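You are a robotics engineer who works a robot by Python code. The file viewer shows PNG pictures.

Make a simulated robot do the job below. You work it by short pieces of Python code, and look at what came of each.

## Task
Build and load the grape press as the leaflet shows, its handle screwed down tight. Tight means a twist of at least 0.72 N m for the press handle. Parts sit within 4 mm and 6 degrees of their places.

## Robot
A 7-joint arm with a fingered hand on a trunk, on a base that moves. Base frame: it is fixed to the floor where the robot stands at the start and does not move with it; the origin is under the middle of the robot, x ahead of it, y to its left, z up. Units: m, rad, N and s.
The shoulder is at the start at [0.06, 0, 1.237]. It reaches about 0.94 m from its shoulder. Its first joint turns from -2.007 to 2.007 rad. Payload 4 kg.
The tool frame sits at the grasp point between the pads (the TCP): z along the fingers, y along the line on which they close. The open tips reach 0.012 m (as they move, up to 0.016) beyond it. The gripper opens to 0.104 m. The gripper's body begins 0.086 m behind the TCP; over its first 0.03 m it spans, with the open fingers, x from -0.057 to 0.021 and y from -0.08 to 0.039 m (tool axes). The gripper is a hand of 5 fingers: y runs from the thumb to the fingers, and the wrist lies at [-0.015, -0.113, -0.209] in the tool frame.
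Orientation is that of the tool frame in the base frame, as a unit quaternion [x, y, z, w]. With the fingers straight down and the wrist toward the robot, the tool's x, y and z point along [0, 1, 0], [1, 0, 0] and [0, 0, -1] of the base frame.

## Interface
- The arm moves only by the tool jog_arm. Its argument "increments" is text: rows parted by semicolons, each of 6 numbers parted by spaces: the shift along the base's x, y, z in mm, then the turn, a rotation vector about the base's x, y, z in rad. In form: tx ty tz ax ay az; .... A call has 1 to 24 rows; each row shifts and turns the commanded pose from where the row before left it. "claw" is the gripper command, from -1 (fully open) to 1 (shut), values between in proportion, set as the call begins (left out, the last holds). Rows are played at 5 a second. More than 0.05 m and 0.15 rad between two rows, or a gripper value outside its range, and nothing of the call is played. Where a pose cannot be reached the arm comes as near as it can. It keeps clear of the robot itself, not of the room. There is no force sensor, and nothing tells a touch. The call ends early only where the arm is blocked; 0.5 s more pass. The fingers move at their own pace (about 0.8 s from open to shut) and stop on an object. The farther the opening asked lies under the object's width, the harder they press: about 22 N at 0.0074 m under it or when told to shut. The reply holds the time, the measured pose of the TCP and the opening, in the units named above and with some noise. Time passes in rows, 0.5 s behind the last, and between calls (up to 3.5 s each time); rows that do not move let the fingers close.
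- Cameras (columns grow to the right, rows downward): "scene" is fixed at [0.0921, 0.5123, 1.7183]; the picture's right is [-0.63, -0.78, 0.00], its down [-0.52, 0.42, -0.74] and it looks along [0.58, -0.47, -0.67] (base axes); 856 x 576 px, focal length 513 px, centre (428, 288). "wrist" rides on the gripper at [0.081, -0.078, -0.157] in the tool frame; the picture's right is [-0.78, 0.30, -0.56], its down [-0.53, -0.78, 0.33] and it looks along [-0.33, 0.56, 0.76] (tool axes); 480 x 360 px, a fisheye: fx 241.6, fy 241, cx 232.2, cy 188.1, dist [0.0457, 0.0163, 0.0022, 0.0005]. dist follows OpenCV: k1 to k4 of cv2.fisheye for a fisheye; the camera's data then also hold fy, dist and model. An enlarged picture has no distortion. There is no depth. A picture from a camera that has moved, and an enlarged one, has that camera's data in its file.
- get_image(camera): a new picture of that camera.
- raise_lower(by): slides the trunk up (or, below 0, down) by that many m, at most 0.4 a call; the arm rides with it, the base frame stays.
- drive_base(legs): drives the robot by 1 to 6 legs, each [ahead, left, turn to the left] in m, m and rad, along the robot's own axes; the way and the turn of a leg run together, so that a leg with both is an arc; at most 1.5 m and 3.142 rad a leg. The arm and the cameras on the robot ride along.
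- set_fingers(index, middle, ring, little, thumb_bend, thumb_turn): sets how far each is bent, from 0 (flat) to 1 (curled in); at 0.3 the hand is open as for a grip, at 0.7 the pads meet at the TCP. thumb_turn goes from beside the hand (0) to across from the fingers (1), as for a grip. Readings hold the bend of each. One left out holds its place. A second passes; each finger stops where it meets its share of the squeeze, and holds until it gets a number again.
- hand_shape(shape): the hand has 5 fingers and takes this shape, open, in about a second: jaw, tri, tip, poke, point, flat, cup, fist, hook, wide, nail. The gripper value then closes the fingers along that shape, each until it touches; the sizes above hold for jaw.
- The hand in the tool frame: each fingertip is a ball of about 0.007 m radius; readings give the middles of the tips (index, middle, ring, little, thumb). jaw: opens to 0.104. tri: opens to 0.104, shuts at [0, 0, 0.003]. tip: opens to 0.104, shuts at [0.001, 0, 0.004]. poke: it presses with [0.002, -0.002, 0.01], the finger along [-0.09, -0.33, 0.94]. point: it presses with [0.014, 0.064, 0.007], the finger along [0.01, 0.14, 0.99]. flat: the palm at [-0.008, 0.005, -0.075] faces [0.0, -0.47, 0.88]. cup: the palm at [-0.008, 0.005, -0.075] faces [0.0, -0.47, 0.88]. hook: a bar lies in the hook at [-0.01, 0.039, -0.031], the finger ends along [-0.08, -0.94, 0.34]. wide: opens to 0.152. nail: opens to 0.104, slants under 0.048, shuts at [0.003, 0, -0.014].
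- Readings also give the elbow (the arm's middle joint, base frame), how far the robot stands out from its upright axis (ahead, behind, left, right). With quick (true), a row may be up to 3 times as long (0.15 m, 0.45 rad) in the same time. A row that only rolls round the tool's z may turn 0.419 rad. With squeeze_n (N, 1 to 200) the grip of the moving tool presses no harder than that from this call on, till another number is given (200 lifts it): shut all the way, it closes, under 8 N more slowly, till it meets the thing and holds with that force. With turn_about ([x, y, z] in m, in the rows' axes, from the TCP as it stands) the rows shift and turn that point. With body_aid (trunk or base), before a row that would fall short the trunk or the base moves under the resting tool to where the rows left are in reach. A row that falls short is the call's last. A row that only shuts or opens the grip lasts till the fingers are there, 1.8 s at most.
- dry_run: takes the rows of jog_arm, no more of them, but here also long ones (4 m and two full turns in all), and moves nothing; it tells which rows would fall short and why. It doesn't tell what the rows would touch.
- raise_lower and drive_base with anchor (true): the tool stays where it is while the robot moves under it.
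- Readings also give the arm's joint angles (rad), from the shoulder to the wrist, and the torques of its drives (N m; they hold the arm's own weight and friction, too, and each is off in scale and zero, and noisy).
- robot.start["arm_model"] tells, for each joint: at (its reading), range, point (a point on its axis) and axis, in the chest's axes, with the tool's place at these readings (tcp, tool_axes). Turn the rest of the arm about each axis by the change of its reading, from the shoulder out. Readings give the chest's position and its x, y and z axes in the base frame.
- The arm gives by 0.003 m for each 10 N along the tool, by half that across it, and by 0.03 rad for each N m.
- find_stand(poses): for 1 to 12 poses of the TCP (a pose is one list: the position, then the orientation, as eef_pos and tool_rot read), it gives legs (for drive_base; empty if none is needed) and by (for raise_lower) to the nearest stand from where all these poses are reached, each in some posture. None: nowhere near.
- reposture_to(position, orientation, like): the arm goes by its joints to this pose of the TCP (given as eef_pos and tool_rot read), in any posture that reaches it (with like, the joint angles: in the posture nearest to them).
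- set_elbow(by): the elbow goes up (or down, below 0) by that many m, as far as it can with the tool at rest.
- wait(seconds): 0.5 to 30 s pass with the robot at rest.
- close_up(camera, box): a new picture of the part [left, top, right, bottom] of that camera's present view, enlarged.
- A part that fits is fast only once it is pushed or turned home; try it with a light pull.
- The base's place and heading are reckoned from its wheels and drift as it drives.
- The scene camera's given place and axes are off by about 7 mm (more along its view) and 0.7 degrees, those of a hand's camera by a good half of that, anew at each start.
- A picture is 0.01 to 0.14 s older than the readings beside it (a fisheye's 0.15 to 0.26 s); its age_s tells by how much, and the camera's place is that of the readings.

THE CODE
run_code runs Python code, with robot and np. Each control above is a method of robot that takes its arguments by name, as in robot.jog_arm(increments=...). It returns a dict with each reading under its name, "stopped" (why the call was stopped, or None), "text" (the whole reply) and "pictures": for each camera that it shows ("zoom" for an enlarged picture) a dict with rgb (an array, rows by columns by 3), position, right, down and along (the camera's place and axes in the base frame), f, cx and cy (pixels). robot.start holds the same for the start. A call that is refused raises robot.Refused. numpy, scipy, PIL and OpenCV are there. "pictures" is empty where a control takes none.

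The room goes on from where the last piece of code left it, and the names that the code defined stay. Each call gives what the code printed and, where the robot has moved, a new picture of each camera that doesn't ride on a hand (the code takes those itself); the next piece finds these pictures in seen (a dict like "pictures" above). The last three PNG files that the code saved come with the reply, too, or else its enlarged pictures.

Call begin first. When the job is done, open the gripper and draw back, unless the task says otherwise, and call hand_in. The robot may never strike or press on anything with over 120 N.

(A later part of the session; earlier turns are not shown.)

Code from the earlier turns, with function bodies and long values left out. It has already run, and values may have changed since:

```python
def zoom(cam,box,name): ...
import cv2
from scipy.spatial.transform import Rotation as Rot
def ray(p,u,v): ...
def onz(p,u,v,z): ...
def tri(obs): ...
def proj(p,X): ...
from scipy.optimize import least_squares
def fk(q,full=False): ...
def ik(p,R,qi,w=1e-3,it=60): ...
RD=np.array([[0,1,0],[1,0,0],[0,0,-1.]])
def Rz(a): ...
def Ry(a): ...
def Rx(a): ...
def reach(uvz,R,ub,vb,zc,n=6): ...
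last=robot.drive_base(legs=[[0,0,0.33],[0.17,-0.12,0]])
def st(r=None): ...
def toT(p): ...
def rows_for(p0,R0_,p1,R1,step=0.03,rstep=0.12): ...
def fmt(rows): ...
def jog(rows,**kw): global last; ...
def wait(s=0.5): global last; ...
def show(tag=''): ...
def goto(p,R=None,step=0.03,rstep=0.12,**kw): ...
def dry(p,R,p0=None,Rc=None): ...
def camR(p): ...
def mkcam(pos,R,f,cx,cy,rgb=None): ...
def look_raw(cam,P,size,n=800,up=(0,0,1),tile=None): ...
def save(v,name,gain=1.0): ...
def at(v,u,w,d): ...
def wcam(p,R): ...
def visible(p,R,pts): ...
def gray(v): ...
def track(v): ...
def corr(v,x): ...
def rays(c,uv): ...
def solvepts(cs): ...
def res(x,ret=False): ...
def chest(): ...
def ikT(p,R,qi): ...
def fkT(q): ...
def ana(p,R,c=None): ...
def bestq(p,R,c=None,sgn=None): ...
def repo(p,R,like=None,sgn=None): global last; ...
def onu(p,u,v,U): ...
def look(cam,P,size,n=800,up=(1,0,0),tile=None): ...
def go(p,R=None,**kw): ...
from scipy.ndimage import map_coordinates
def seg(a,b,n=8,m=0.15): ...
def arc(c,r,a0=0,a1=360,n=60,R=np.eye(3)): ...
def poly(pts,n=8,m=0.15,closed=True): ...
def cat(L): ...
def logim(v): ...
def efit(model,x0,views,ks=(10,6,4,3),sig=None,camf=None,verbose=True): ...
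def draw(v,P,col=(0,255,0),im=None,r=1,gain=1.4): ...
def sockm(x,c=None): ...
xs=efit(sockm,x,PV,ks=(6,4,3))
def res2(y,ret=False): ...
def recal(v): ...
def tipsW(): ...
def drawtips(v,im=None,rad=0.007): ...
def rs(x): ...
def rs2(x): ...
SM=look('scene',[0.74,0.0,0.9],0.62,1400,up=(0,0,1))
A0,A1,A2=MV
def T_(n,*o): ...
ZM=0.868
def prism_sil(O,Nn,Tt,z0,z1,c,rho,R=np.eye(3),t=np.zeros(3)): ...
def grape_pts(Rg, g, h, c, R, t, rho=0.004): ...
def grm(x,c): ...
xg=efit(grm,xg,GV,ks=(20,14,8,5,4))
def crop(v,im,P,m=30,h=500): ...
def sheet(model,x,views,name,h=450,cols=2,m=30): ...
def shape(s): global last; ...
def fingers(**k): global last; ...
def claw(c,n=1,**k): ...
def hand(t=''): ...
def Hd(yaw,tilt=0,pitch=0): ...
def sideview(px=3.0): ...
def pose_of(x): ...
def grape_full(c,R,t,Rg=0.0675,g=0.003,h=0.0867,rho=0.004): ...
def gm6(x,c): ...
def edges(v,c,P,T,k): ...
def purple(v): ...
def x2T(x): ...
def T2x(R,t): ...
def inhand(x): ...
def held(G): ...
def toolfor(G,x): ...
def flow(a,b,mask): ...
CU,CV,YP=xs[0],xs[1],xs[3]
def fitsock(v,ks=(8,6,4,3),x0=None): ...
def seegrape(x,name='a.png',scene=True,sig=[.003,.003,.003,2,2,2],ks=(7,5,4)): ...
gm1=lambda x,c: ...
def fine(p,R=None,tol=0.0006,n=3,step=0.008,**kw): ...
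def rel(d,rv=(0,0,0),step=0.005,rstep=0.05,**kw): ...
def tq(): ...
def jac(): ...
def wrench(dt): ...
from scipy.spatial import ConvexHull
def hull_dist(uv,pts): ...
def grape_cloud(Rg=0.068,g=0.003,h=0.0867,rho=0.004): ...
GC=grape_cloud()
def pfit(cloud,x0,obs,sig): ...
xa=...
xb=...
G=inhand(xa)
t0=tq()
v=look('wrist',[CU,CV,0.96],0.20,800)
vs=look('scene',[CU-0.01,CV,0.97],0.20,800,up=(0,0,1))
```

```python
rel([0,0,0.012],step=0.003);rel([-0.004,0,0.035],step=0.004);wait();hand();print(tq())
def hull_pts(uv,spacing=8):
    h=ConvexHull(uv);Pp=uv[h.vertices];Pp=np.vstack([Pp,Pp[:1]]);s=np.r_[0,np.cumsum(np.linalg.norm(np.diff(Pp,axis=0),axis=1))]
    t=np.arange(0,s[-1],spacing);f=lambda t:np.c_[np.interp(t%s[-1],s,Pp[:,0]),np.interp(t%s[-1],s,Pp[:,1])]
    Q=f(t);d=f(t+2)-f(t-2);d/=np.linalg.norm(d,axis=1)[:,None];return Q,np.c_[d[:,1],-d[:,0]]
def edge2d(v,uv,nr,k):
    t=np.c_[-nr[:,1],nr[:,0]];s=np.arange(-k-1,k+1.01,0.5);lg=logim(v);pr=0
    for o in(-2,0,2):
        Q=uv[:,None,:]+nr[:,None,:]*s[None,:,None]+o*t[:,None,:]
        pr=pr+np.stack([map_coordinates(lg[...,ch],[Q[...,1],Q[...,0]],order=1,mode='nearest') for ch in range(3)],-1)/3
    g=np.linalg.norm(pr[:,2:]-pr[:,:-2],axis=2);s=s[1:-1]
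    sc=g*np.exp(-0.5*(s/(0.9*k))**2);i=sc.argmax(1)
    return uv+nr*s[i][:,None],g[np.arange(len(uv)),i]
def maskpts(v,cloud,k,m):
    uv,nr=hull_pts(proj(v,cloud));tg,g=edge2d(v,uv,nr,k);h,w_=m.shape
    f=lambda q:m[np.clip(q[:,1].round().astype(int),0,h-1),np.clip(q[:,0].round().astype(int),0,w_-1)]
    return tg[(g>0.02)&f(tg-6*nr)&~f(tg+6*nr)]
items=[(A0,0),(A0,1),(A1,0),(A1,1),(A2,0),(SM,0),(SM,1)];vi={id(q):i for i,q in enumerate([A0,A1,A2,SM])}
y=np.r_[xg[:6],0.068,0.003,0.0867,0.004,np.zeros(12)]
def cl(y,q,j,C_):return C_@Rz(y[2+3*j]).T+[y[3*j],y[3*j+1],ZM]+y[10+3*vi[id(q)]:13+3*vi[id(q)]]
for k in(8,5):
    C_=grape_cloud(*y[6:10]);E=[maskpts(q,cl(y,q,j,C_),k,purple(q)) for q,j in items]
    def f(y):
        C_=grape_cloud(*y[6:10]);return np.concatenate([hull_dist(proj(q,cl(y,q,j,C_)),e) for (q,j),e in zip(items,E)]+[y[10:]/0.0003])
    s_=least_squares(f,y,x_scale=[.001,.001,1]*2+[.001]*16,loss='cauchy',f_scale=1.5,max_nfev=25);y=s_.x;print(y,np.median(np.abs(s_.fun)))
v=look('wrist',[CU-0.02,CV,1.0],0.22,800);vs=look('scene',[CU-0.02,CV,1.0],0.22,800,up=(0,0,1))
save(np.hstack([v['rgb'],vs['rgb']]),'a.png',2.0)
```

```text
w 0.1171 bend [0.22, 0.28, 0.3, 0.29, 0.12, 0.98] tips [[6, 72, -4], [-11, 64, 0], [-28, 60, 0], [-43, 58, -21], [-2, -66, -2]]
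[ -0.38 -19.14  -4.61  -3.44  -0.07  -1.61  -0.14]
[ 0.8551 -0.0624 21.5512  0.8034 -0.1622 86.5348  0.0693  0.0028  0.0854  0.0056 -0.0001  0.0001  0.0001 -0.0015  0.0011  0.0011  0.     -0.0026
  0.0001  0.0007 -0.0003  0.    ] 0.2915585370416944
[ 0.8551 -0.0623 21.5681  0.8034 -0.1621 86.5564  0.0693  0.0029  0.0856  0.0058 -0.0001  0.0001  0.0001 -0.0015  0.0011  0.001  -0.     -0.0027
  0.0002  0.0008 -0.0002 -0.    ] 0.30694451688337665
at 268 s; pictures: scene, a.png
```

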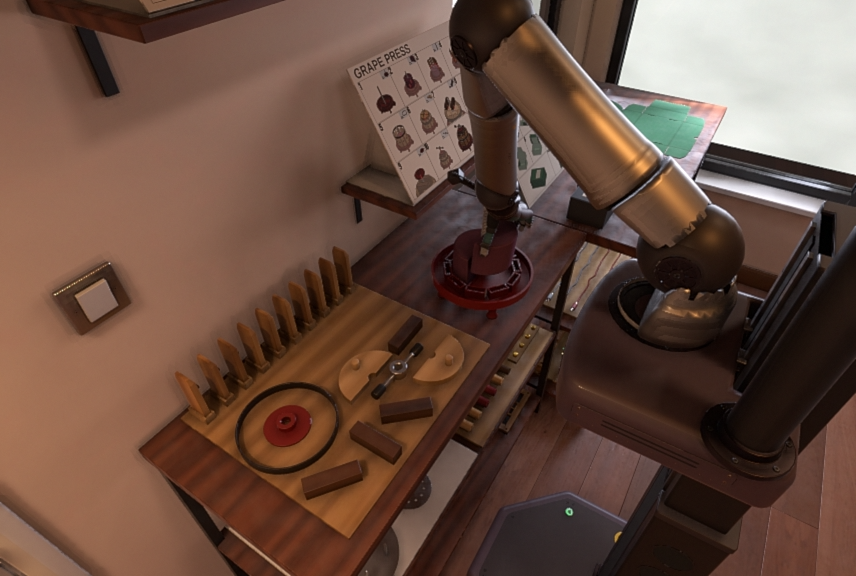

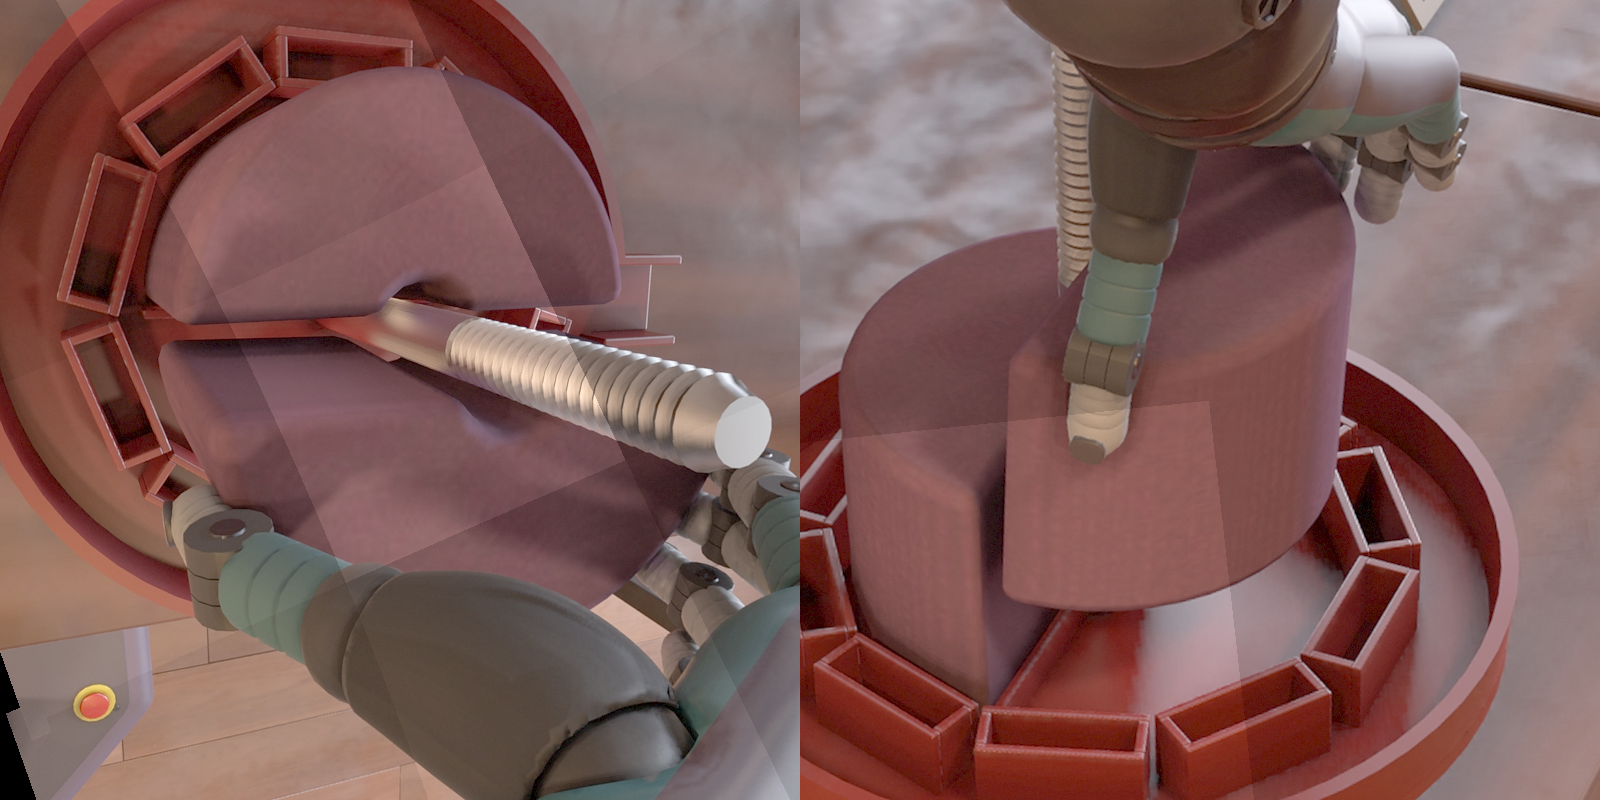

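```python
GC=grape_cloud(0.0692,0.003,0.0856,0.0058)
def tie(v,ks=(8,6,4,3)):
    """shift the view so that the sockets lie at their known place"""
    x=fitsock(v,ks);d=np.r_[xs[:2]-x[:2],0];v['position']=v['position']+d;v['shift']=v.get('shift',0)+d;print('tie',d,x[3]);return d
tie(v)
def snap(v,pts,cloud,x,k=4):
    R,t=x2T(x);uv=proj(v,cloud@R.T+t);h=ConvexHull(uv);pts=np.array(pts,float)
    i=(pts@h.equations[:,:2].T+h.equations[:,2]).argmax(1);return edge2d(v,pts,h.equations[i,:2],k)[0]
ob=[(v,[(180,340),(250,338),(320,337),(160,365),(170,410),(190,460),(205,492),(703,480),(670,540),(620,588)]),
 (vs,[(210,370),(206,480),(203,585),(230,604),(300,611),(380,603),(450,580),(510,540),(535,480),(545,360),(555,260),(540,190),(520,160),(225,340)])]
xa=pfit(GC,held(G),ob,[.01]*3+[10]*3);xa=pfit(GC,xa,[(q,snap(q,p,GC,xa)) for q,p in ob],[.01]*3+[10]*3);print(xa,held(G))
ob=[(v,[(147,280),(160,212),(205,152),(290,95),(400,68),(500,98),(570,165),(612,240),(620,280),(580,304),(490,309),(330,316),(220,323),(165,311)]),
 (vs,[(41,400),(46,500),(52,600),(60,328),(120,268),(200,237),(245,229)])]
xb=pfit(GC,[CU,CV,0.91,180,0,0],ob,[.01]*2+[.002,10,1e-3,1e-3]);xb=pfit(GC,xb,[(q,snap(q,p,GC,xb)) for q,p in ob],[.01]*2+[.002,10,1e-3,1e-3]);print(xb)
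```

```text
fit med|r| px 0.56 inl 0.62
tie [ 0.0013 -0.0012  0.    ] -0.48532983894234827
res [ 0.   0.8  0.5 -3.5  0.1  1.4  0.3 -1.5  3.6  0.7 -1.9 -0.6  0.1 -0.9 -1.3 -0.5  2.3  7.2  0.4 -1.8 -0.6 -2.1 -1.2  1.5]
res [-0.5  0.3  0.5 -1.4 -0.6  2.8 -0.  -0.4  0.4  0.4 -0.6  0.2  0.4 -1.1 -1.4 -0.9  0.1  7.7 -0.2  2.3 -0.6 -2.5 -2.2  0. ]
[ 0.6323 -0.407   0.9636 -1.8062 -0.8082 -3.7082] [ 0.6288 -0.4078  0.9647 -0.9929 -1.5426 -2.3019]
res [-3.9  0.9 -0.   4.4  0.6 -4.5 -6.3  2.4  4.  -0.   0.1 -1.6 -0.6  1.7 -2.4  0.1  1.6 -3.2  0.8  0.1 -0. ]
res [-3.5 -2.7 -0.   1.4  2.1 -5.1 -4.1 -0.9  4.1  0.2  0.3 -0.4 -0.3  1.   0.1 -0.4  4.1 -0.6  0.8  0.5 -0.1]
[  0.6348  -0.4089   0.9092 180.5743  -0.       0.    ]
at 268 s; pictures: none, as the robot has not moved
```

```python
def move_part(xa,xt,step=0.004,rstep=0.03,**kw):
    p,R=st();Ra,ta=x2T(xa);Rb,tb=x2T(xt);dR=Rb@Ra.T
    return rel(tb+dR@(p-ta)-p,np.degrees(Rot.from_matrix(dR).as_rotvec()),step,rstep,**kw)
G=inhand(xa)
xt=np.array([CU-0.0023,CV,0.955,YP,0,0]);move_part(xa,xt);wait();print(held(G))
v=look('wrist',[CU-0.02,CV,1.0],0.22,800);vs=look('scene',[CU-0.02,CV,1.0],0.22,800,up=(0,0,1));tie(v)
def xfer(vold,pts,xold,vnew,xnew):
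    # carry silhouette picks over to a new view by way of the nearest hull point of the model
    Ra,ta=x2T(xold);Rb,tb=x2T(xnew);u0=proj(vold,GC@Ra.T+ta);u1=proj(vnew,GC@Rb.T+tb);h=ConvexHull(u0).vertices;out=[]
    for p in np.array(pts,float):
        A=u0[h];B=np.roll(A,-1,0);s=np.clip(((p-A)*(B-A)).sum(1)/((B-A)**2).sum(1),0,1);i=np.linalg.norm(A+(B-A)*s[:,None]-p,axis=1).argmin()
        out.append(u1[h[i]]*(1-s[i])+u1[np.roll(h,-1)[i]]*s[i])
    return np.array(out)
im=[]
for q in(v,vs):
    R,t=x2T(xt);im.append(draw2:=(255*(q['rgb']/255.)**(1/2.0)).astype('u1').copy())
    for u_,w_ in hull_pts(proj(q,GC@R.T+t),14)[0]:cv2.circle(im[-1],(int(round(u_)),int(round(w_))),1,(0,255,0),-1)
save(np.hstack(im),'a.png')
```

```text
[ 0.6295 -0.4078  0.9544 -0.4571  0.3086  0.0653]
fit med|r| px 0.42 inl 0.67
tie [ 0.0017 -0.0003  0.    ] -0.46827111473552946
at 269 s; pictures: scene, a.png
```

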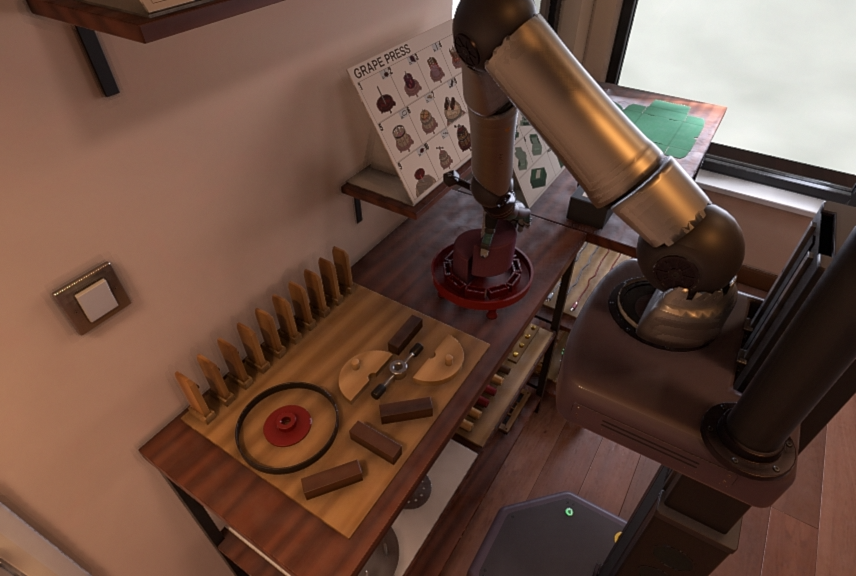

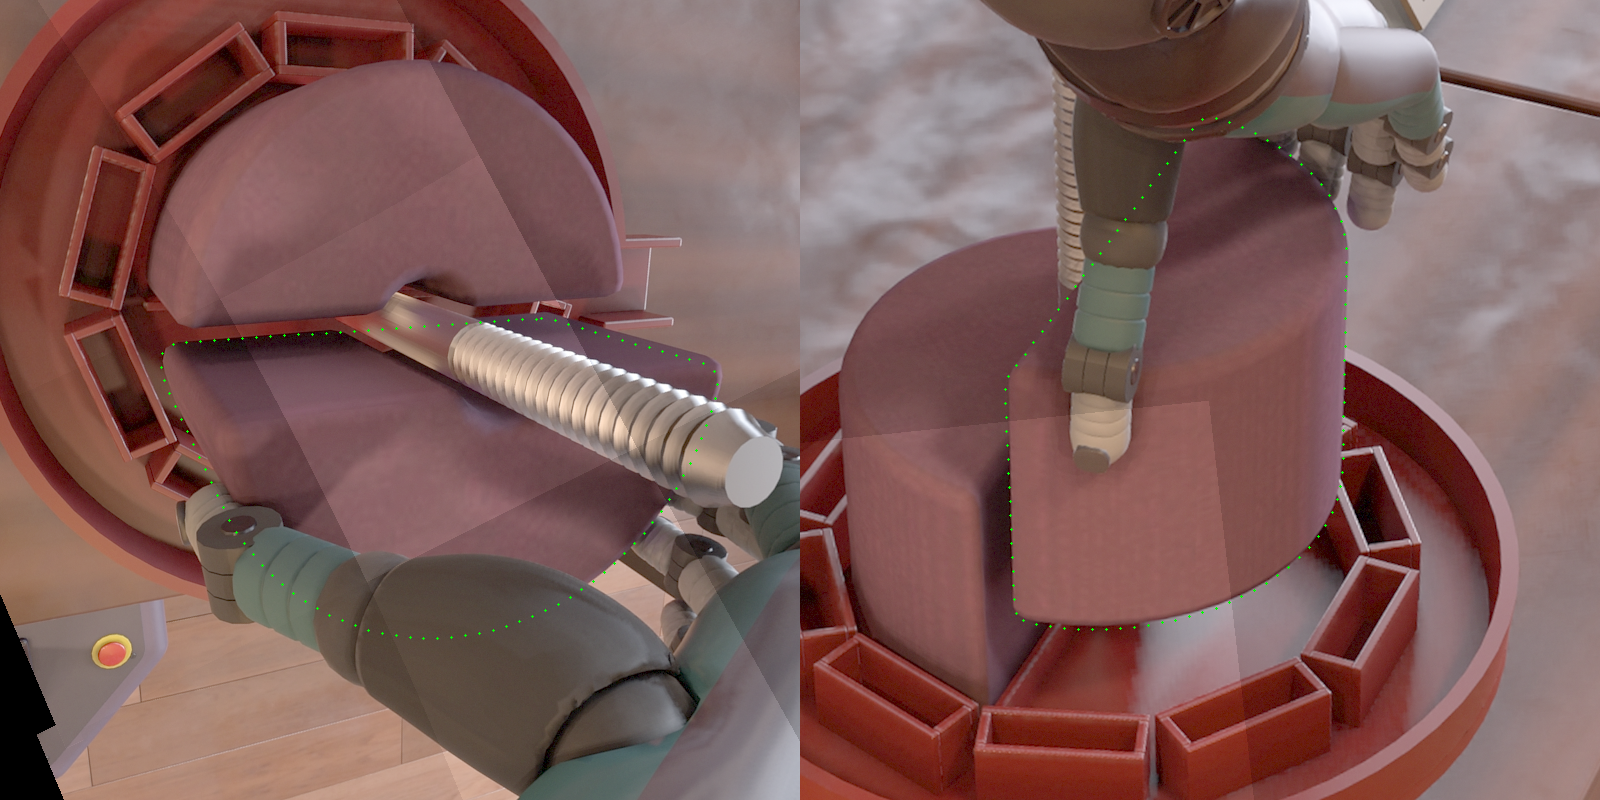

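```python
G=inhand(xt)
rel([-0.0003,0.0005,0],[0,0,-1.0]);rel([0,0,-0.015],step=0.003);t0=tq();print(held(G),t0)
for dz in(-0.006,-0.006,-0.005,-0.005,-0.004,-0.003,-0.003,-0.002):
    rel([0,0,dz],step=0.003);print(held(G),tq())
    if tq()[1]-t0[1]>2.0 or tq()[2]-t0[2]>2:break
wait();hand()
v=look('wrist',[CU,CV,0.96],0.20,800);vs=look('scene',[CU-0.01,CV,0.97],0.20,800,up=(0,0,1))
save(np.hstack([v['rgb'],vs['rgb']]),'a.png',2.0)
```

```text
[ 0.6307 -0.4068  0.9398 -1.3676 -0.3268 -0.0617] [ -0.78 -19.67  -5.37  -3.64  -0.17  -1.4   -0.12]
[ 0.6312 -0.4088  0.933  -1.3676 -0.3268 -0.0617] [ -0.66 -19.73  -5.38  -3.43  -0.17  -1.4   -0.17]
[ 0.6312 -0.4085  0.9292 -1.3676 -0.3268 -0.0617] [ -0.77 -19.59  -5.5   -2.93  -0.12  -1.4   -0.13]
[ 0.6315 -0.4082  0.9241 -1.3676 -0.3268 -0.0617] [ -0.56 -20.14  -5.47  -2.56   0.01  -1.54  -0.19]
[ 0.631  -0.4093  0.9193 -1.3676 -0.3268 -0.0617] [ -0.17 -20.12  -5.31  -2.61  -0.03  -1.54  -0.18]
[ 0.6301 -0.4091  0.915  -1.3676 -0.3268 -0.0617] [ -0.65 -19.7   -5.93  -2.64  -0.13  -1.49  -0.13]
[ 0.6305 -0.4092  0.9135 -1.2667 -0.6685  0.0012] [  0.38 -17.78  -4.66  -1.63   0.1   -1.1   -0.24]
[ 0.6315 -0.4086  0.9134 -1.1649 -1.0507 -0.1619] [  1.33 -14.59  -3.52  -0.24   0.05  -0.65  -0.22]
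 w 0.1182 bend [0.22, 0.28, 0.3, 0.29, 0.13, 0.97] tips [[5, 72, -3], [-10, 64, 0], [-28, 60, 0], [-43, 58, -21], [0, -65, -2]]
at 277 s; pictures: scene, a.png
```

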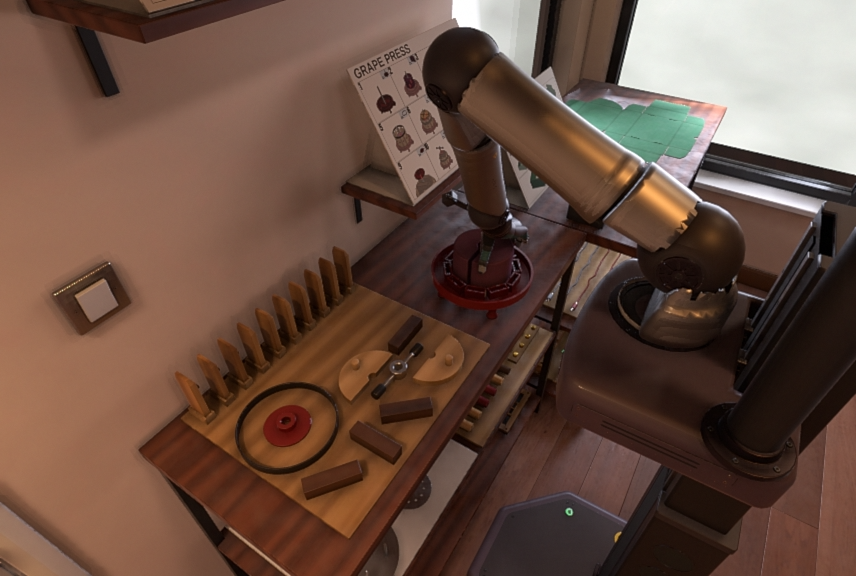

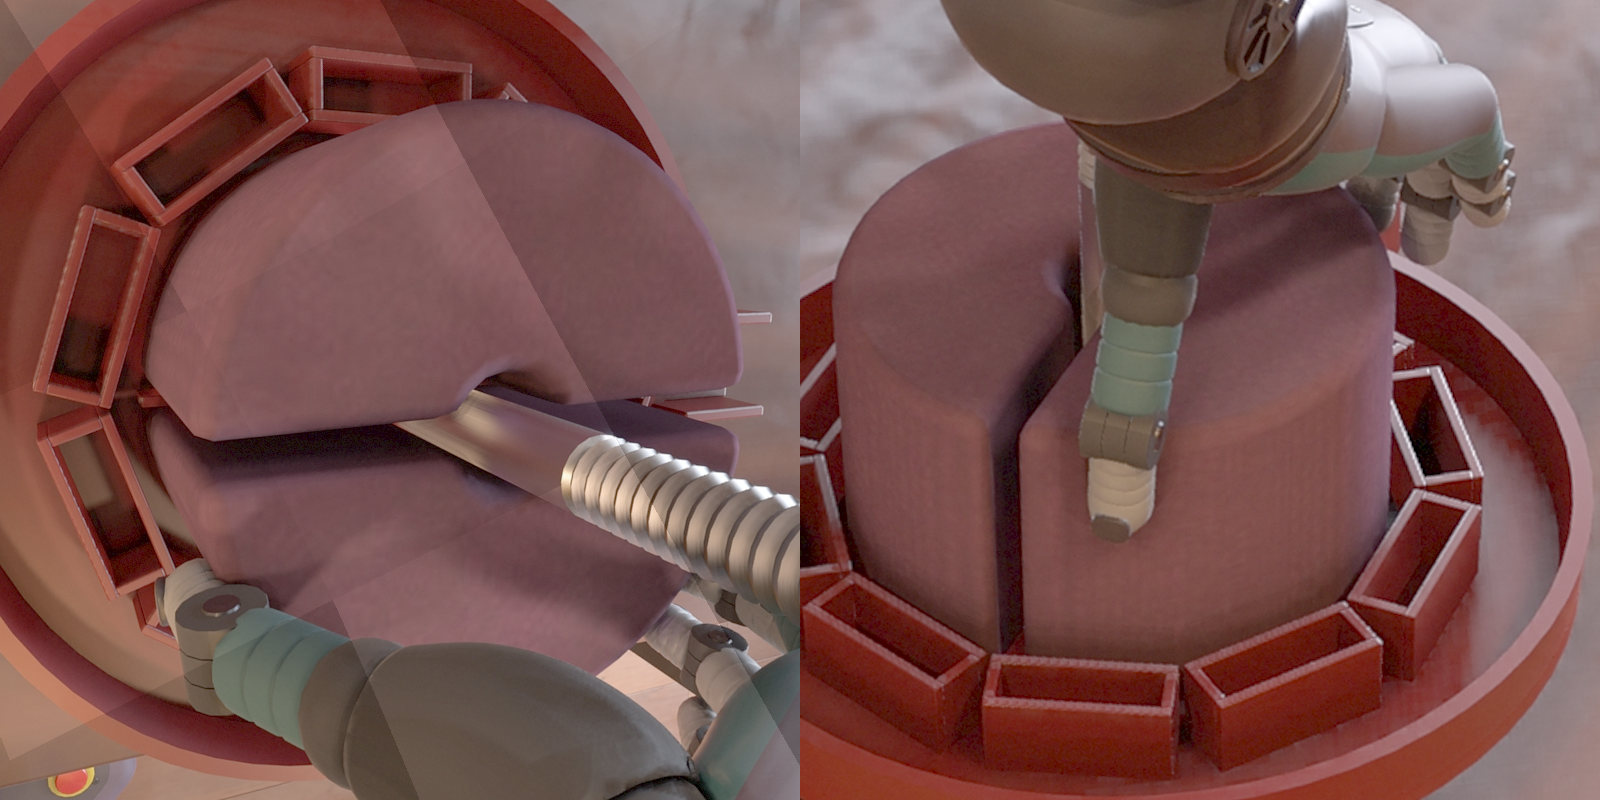

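```python
rel([0,0,0.002]);claw(-0.7,2);claw(-0.9,3);hand()
rel([0,0,0.04],step=0.008);rel([-0.01,0,0.13],step=0.02);show()
repo([0.56,-0.49,1.19],RD,sgn=1);wait()
v=look('wrist',[CU,CV,0.96],0.24,900);vs=look('scene',[CU,CV,0.97],0.22,900,up=(0,0,1));tie(v)
def overlay(q,clouds,gain=1.8,sp=12):
    im=(255*(q['rgb']/255.)**(1/gain)).astype('u1').copy()
    for c in clouds:
        for u_,w_ in hull_pts(proj(q,c),sp)[0]:cv2.circle(im,(int(round(u_*4)),int(round(w_*4))),4,(0,255,0),-1,cv2.LINE_AA,2)
    return im
cs=[GC@Rz(YP+a).T+[CU,CV,0.910] for a in(0,180)]
save(overlay(v,cs),'a.png');save(overlay(vs,cs),'b.png')
```

```text
w 0.1442 bend [0.17, 0.18, 0.16, 0.03, 0.0, 1.0] tips [[6, 79, -11], [-11, 79, -10], [-28, 80, -13], [-45, 75, -33], [0, -79, -12]]
 p [ 0.5876 -0.4067  1.15  ] w 0.1442 q [ 0.258  0.527 -0.264  2.028  2.033 -0.501 -0.997]
repo p [ 0.5599 -0.4904  1.1892] w 0.1442 q [ 1.084  0.546  0.012  1.765  0.92   0.709 -1.747]
fit med|r| px 0.37 inl 0.7
tie [0.0007 0.0001 0.    ] -0.6056459790855057
at 287 s; pictures: scene, a.png, b.png
```

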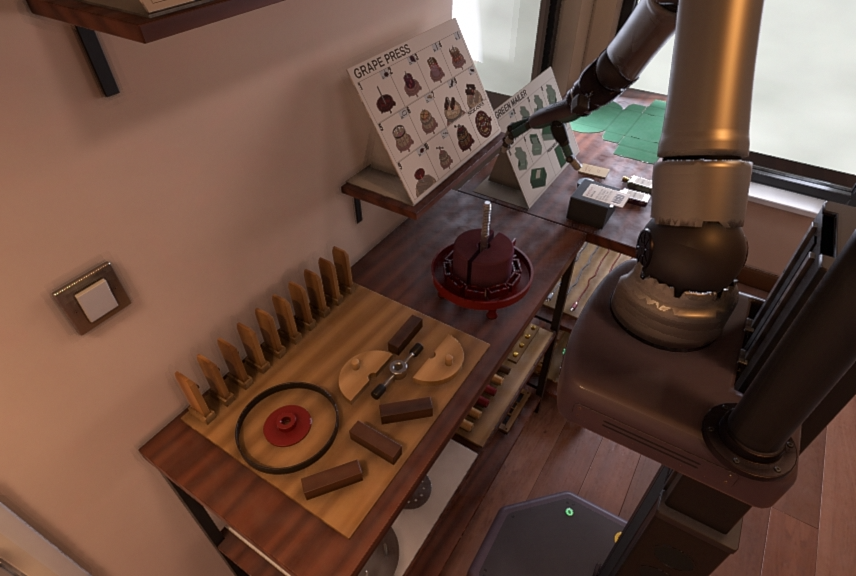

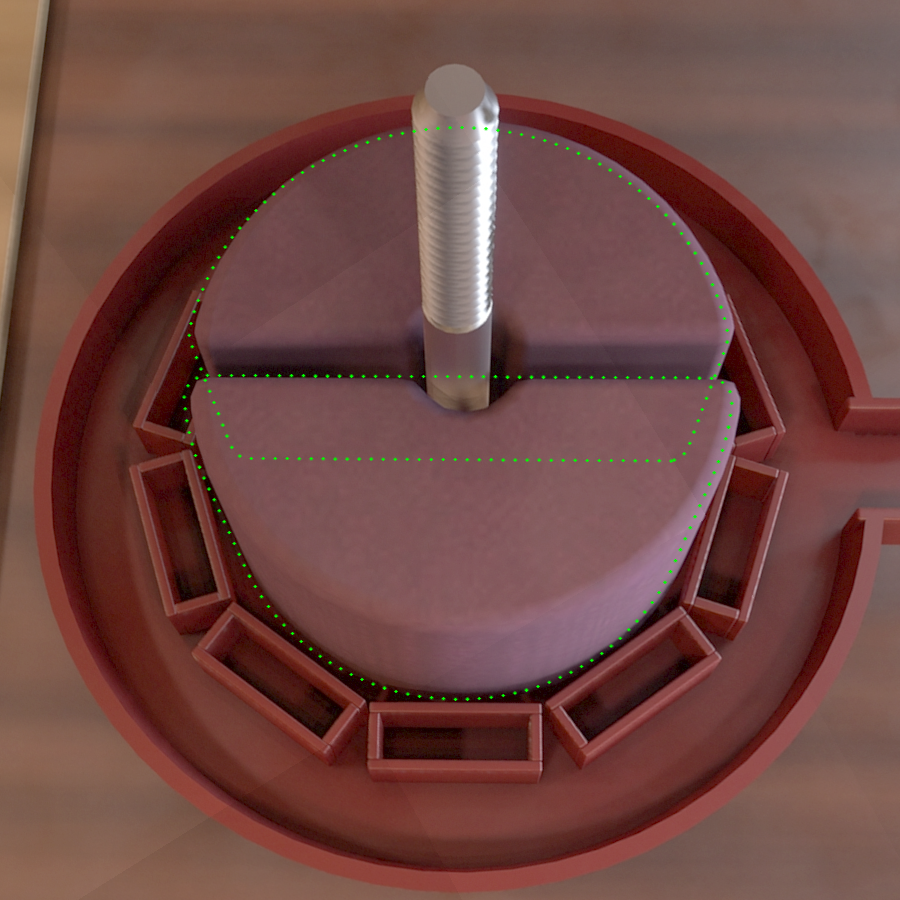

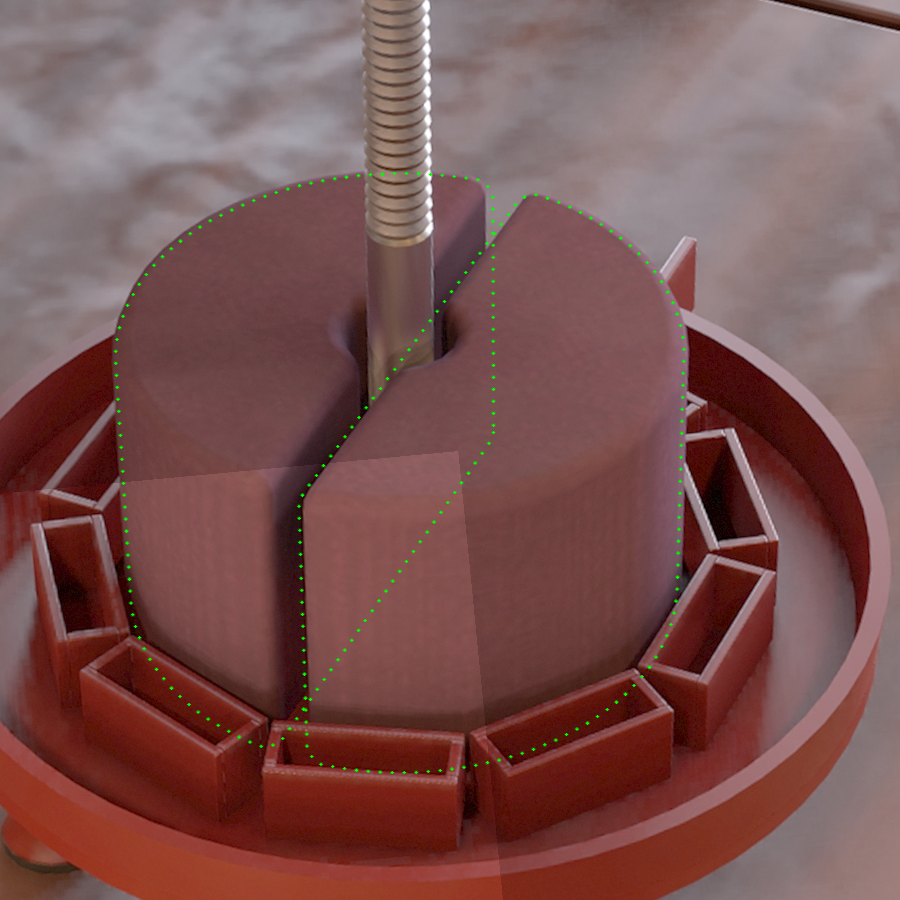

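```python
shape('tri');claw(0.7,4);hand()
HV=[]
def handview():
    wait();p,R=st();v=look('scene',p+R@[0,-0.04,-0.11],0.36,800,up=-R[:,2]);HV.append(v);return v
repo([0.60,0.05,1.28],Hd(42,37),sgn=1);handview()
repo([0.62,0.10,1.28],Hd(132,0,30),sgn=1);handview()
repo([0.62,0.02,1.24],Hd(-48,0,-25),sgn=-1);handview()
for i,v in enumerate(HV):save(drawtips(v),'abc'[i]+'.png')
```

```text
w 0.0144 bend [0.64, 0.64, 0.95, 0.96, 0.64, 1.0] tips [[9, 15, 4], [-8, 15, 4], [-25, -7, -56], [-37, -7, -62], [0, -15, 2]]
repo p [0.6006 0.0506 1.2806] w 0.0145 q [ 0.061  0.325  0.026  1.96   1.066  1.044 -1.196]
repo p [0.6209 0.0983 1.2801] w 0.0147 q [-0.496  0.4    0.033  1.581  0.112  1.183 -1.812]
repo p [0.6201 0.0196 1.2405] w 0.0147 q [-0.813  0.426  0.002  2.03   1.962 -1.251 -0.724]
at 302 s; pictures: scene, a.png, b.png, c.png
```

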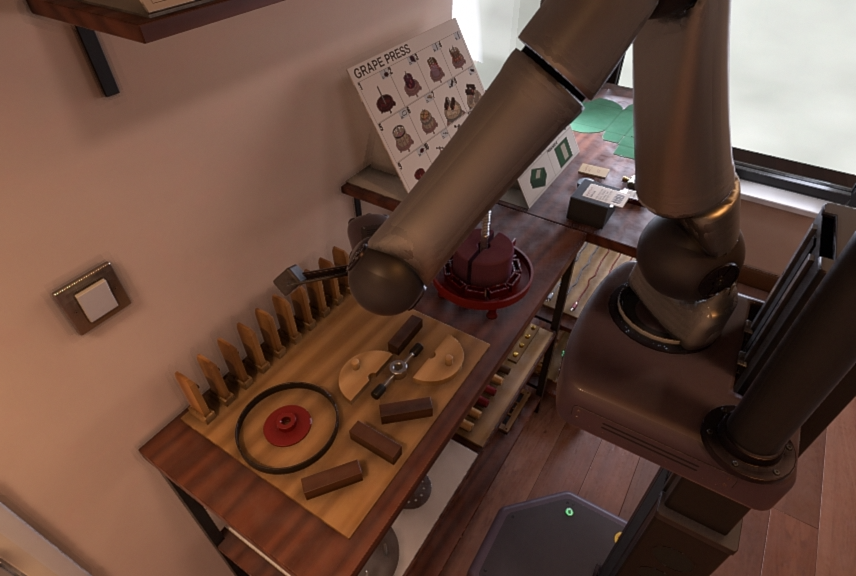

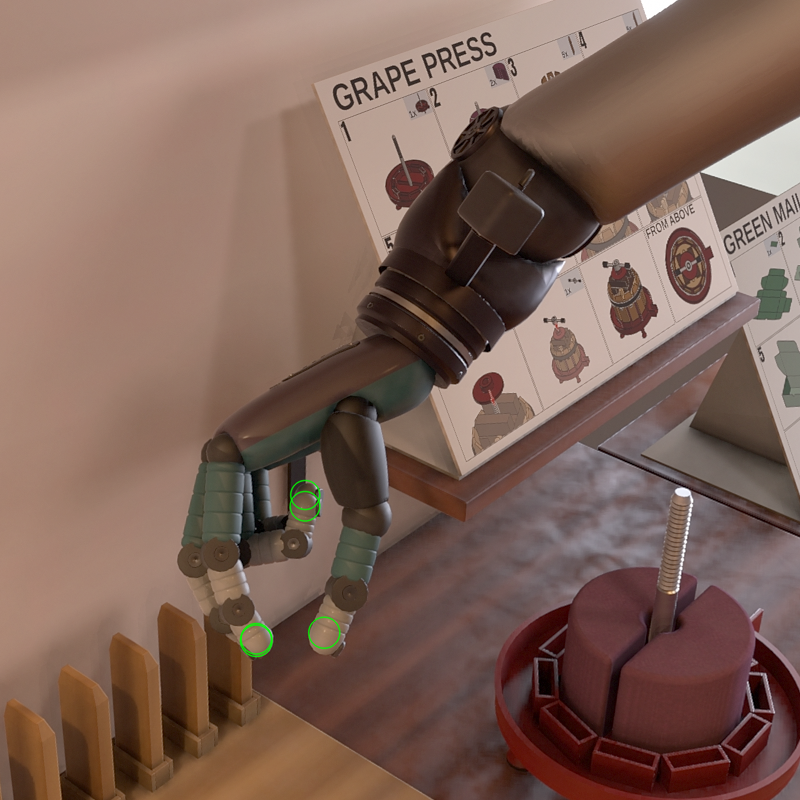

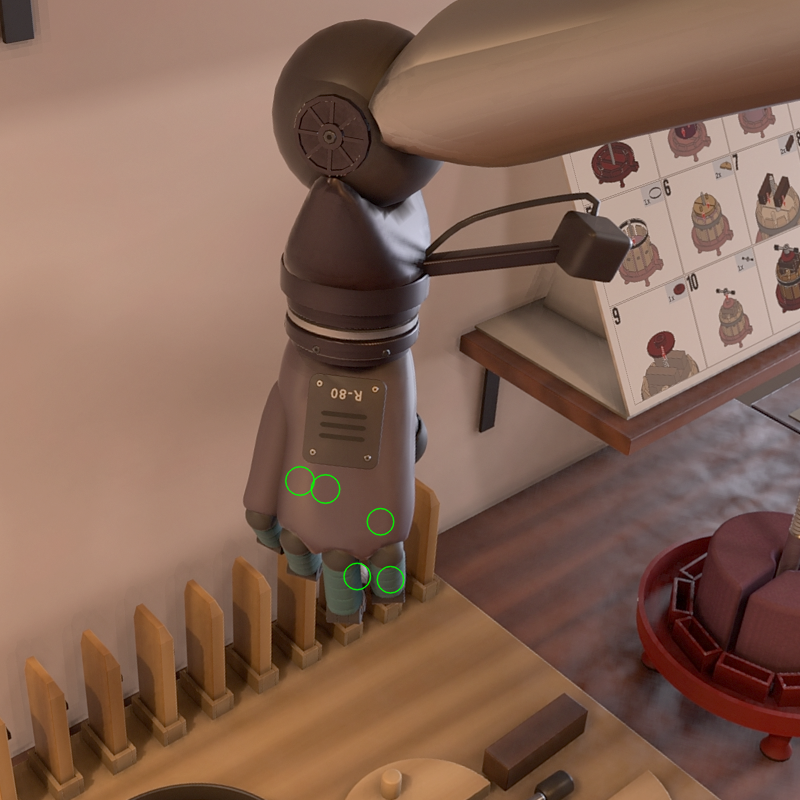

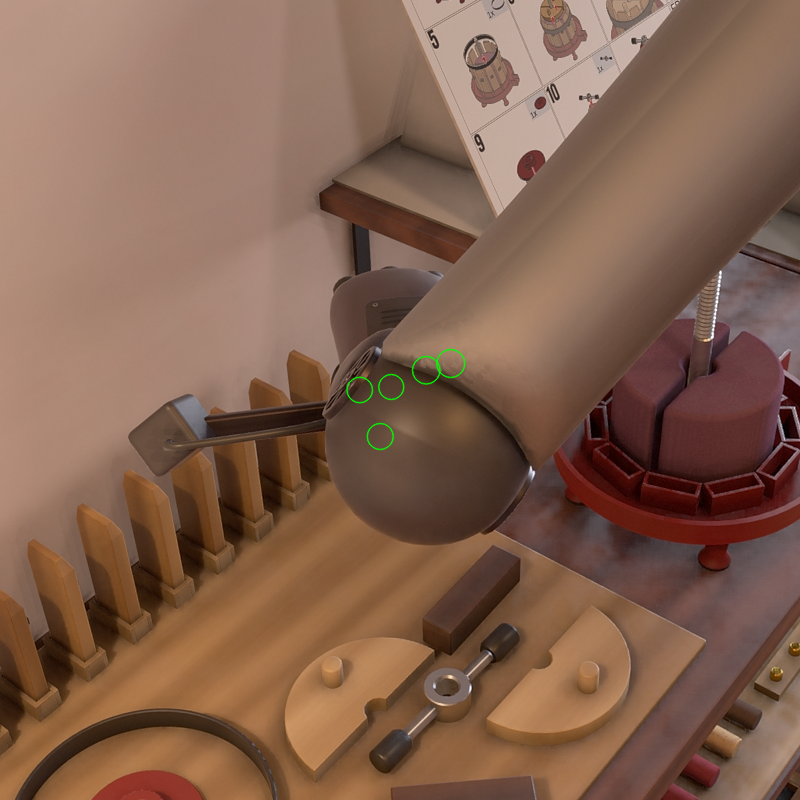

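```python
repo([0.60,0.08,1.28],Hd(132,0,-25),sgn=1);handview()
def cap(a,b,ra,rb=None,sp=4.0):
    a=np.array(a,float);b=np.array(b,float);rb=ra if rb is None else rb
    n=max(2,int(np.linalg.norm(b-a)/sp)+1);s=np.linspace(0,1,n)[:,None];return np.c_[a+(b-a)*s,ra+(rb-ra)*s]
def chain(js):return np.vstack([cap(js[i][:3],js[i+1][:3],js[i][3],js[i+1][3]) for i in range(len(js)-1)])
def handmodel(w=10,shape='tri'):
    """spheres (x,y,z,r) in m, by part; w = opening in mm"""
    e=(w-9)/2;H={}
    H['thumb']=chain([(8,-28,-95,11),(8,-29-.1*e,-80,14),(6,-31-.25*e,-62,13),(5,-31-.4*e,-50,11),(2,-23-.9*e,-15,9),(0,-13-e,2,8.5)])
    curl=lambda x0,x1,dz,dy:chain([(x0,29+dy,-78+dz,8.5),((x0+x1)/2,27+dy,-35+dz,8.5),(x1,0,-37+dz,8),(x1,-7,-55+dz,7)])
    fing=lambda x0,x1,yp,dz:chain([(x0,30,-78+dz,9),((x0+x1)/2,yp+.65*e,-33+dz-.1*e,9),(x1,21+(yp-28)*.4+.95*e,-8+dz,8),(x1,12+e,4.5+dz,7)])
    H['index']=fing(8,{'tri':9,'tip':1,'jaw':6}[shape],28.5,0)
    H['middle']=fing(-11,-9 if shape=='tri' else -11,41,0) if shape!='tip' else curl(-11,-9,6,2)
    if shape=='jaw':H['rest']=np.vstack([fing(-31,-27,33,-4),fing(-48,-43,22,-15)])
    else:H['rest']=np.vstack([curl(-31,-26,0,-3),curl(-49,-37,-7,-8)])
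    P=[cap((x,26+dy,-82+dz),(xw,-50,-116),r0,15,6) for x,xw,dy,dz,r0 in[(9,2,0,0,11),(-1,-5,1,0,11),(-11,-12,2,0,11),(-21,-19,0,0,11),(-31,-26,-2,0,11),(-40,-31,-6,-2,10)]]
    H['palm']=np.vstack(P+[cap((-49,16,-84),(-42,-32,-106),9,10,6)])
    ax=np.array([0,-.602,-.798]);W=np.array([-15,-113,-209.]);e2=np.array([0,.798,-.602]);ring=[]
    for s,r in[(-98,33),(-90,33),(-80,35),(-70,36),(-60,34)]:
        for a in np.radians(np.arange(0,360,20)):ring.append(np.r_[W+ax*s+(r-6)*(np.cos(a)*np.array([1,0,0])+np.sin(a)*e2),6])
    H['flange']=np.vstack([ring,cap(W-ax*78,W,26,41,8)])
    H['cam']=np.vstack([cap((18,-72,-156),(80,-82,-163),6,6),[[84,-83,-165,21]],cap((25,-76,-163),(55,-90,-178),3),cap((55,-90,-178),(88,-93,-180),3)])
    return {k:a/1000 for k,a in H.items()}
def drawhand(v,H):
    p,R=v['tool'];im=(255*(v['rgb']/255.)**(1/1.4)).astype('u1').copy();m=np.zeros(im.shape[:2],'u1')
    for k,a in H.items():
        m=np.zeros(im.shape[:2],'u1');T=p+a[:,:3]@R.T
        for t,r,(u,w) in zip(T,a[:,3],proj(v,T)):cv2.circle(m,(int(u),int(w)),int(round(v['f']*r/((t-v['position'])@v['along']))),255,-1)
        cv2.drawContours(im,cv2.findContours(m,cv2.RETR_EXTERNAL,cv2.CHAIN_APPROX_NONE)[0],-1,(0,255,0),1)
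    return im
H=handmodel(14.5)
save(np.hstack([drawhand(HV[i],H)[:700,130:680] for i in(0,1,3)]),'a.png')
```

```text
repo p [0.5996 0.0803 1.2806] w 0.0147 q [-0.072  0.665  0.07   1.48   0.799  1.712 -2.346]
at 307 s; pictures: scene, a.png
```

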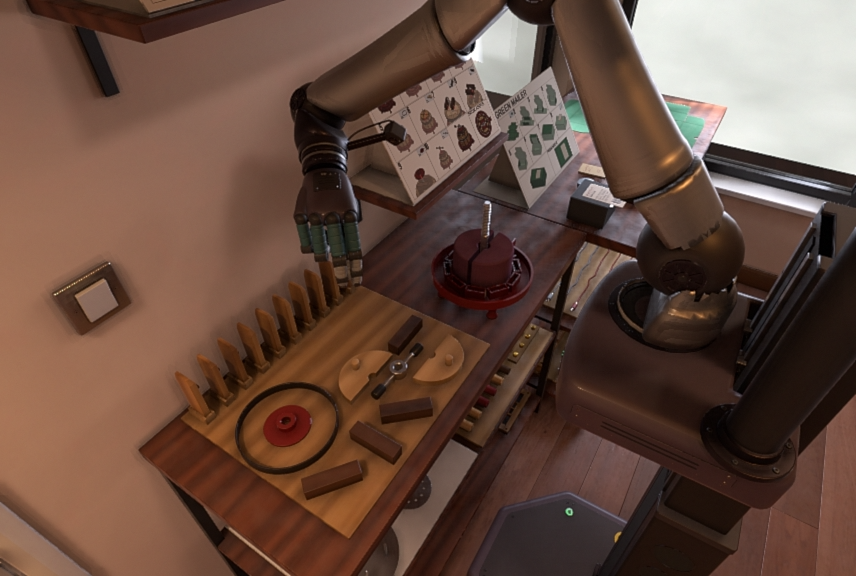

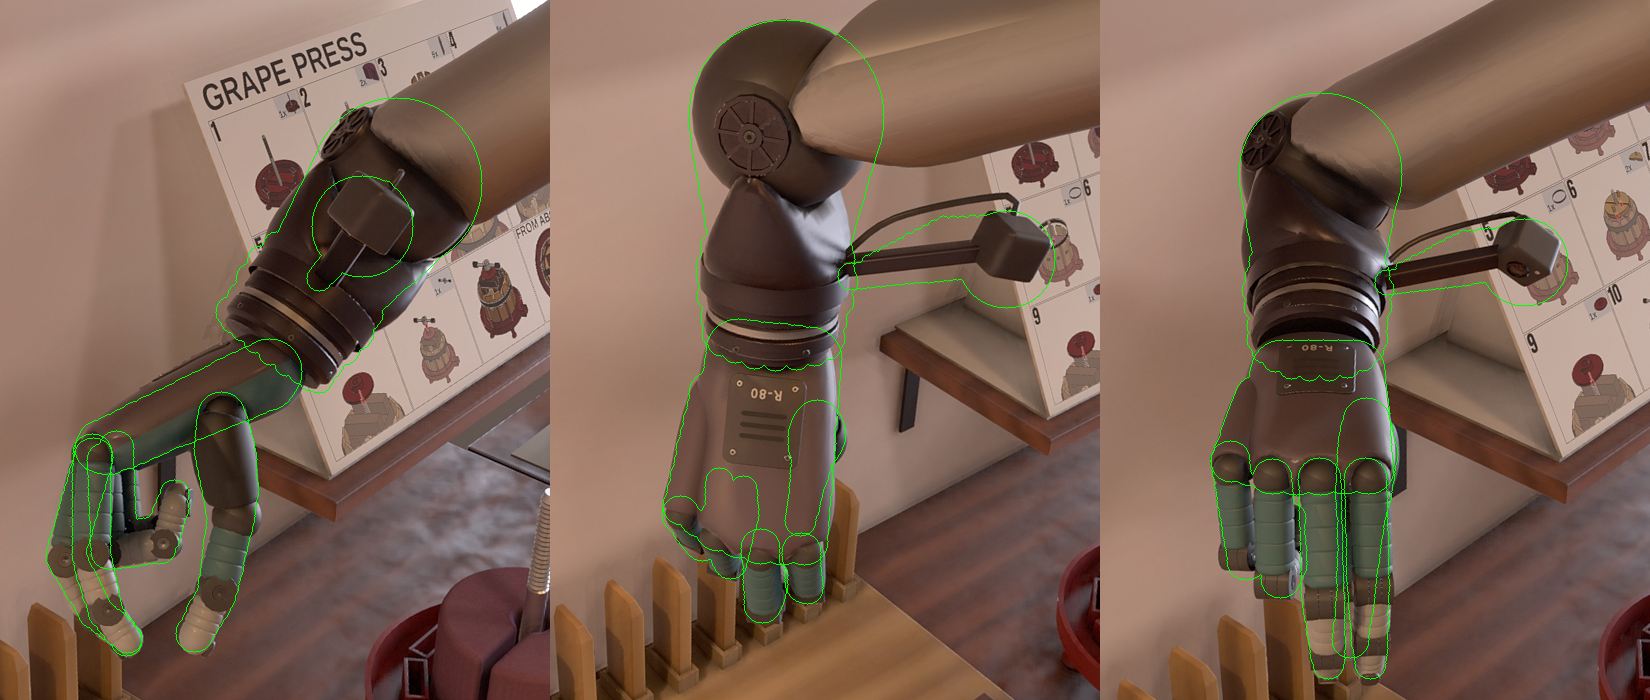

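```python
repo([0.70,0.06,1.16],Hd(-30),sgn=-1)
go([0.77,0.08,1.10],Hd(-35));wait();show()
RV=[look('wrist',[0.915,0.09,0.95],0.36,1200,up=(0,0,1))];save(RV[-1],'a.png',1.3)
go([0.78,-0.14,1.10],Hd(-35));wait();show()
RV.append(look('wrist',[0.915,-0.13,0.95],0.36,1200,up=(0,0,1)));save(RV[-1],'b.png',1.3)
RS=look('scene',[0.915,0.02,0.93],0.44,1400,up=(0,0,1));save(RS['rgb'][200:1200],'c.png',1.3)
```

```text
repo p [0.6982 0.0588 1.1591] w 0.0147 q [-0.555  0.576 -0.021  1.836  2.128 -0.658 -1.262]
 p [0.7715 0.0812 1.1013] w 0.0147 q [-0.513  0.857 -0.003  1.531  2.155 -0.705 -1.246]
 p [ 0.7811 -0.1403  1.0987] w 0.0147 q [-0.188  0.764 -0.169  1.754  1.953 -0.311 -1.33 ]
at 315 s; pictures: scene, a.png, b.png, c.png
```

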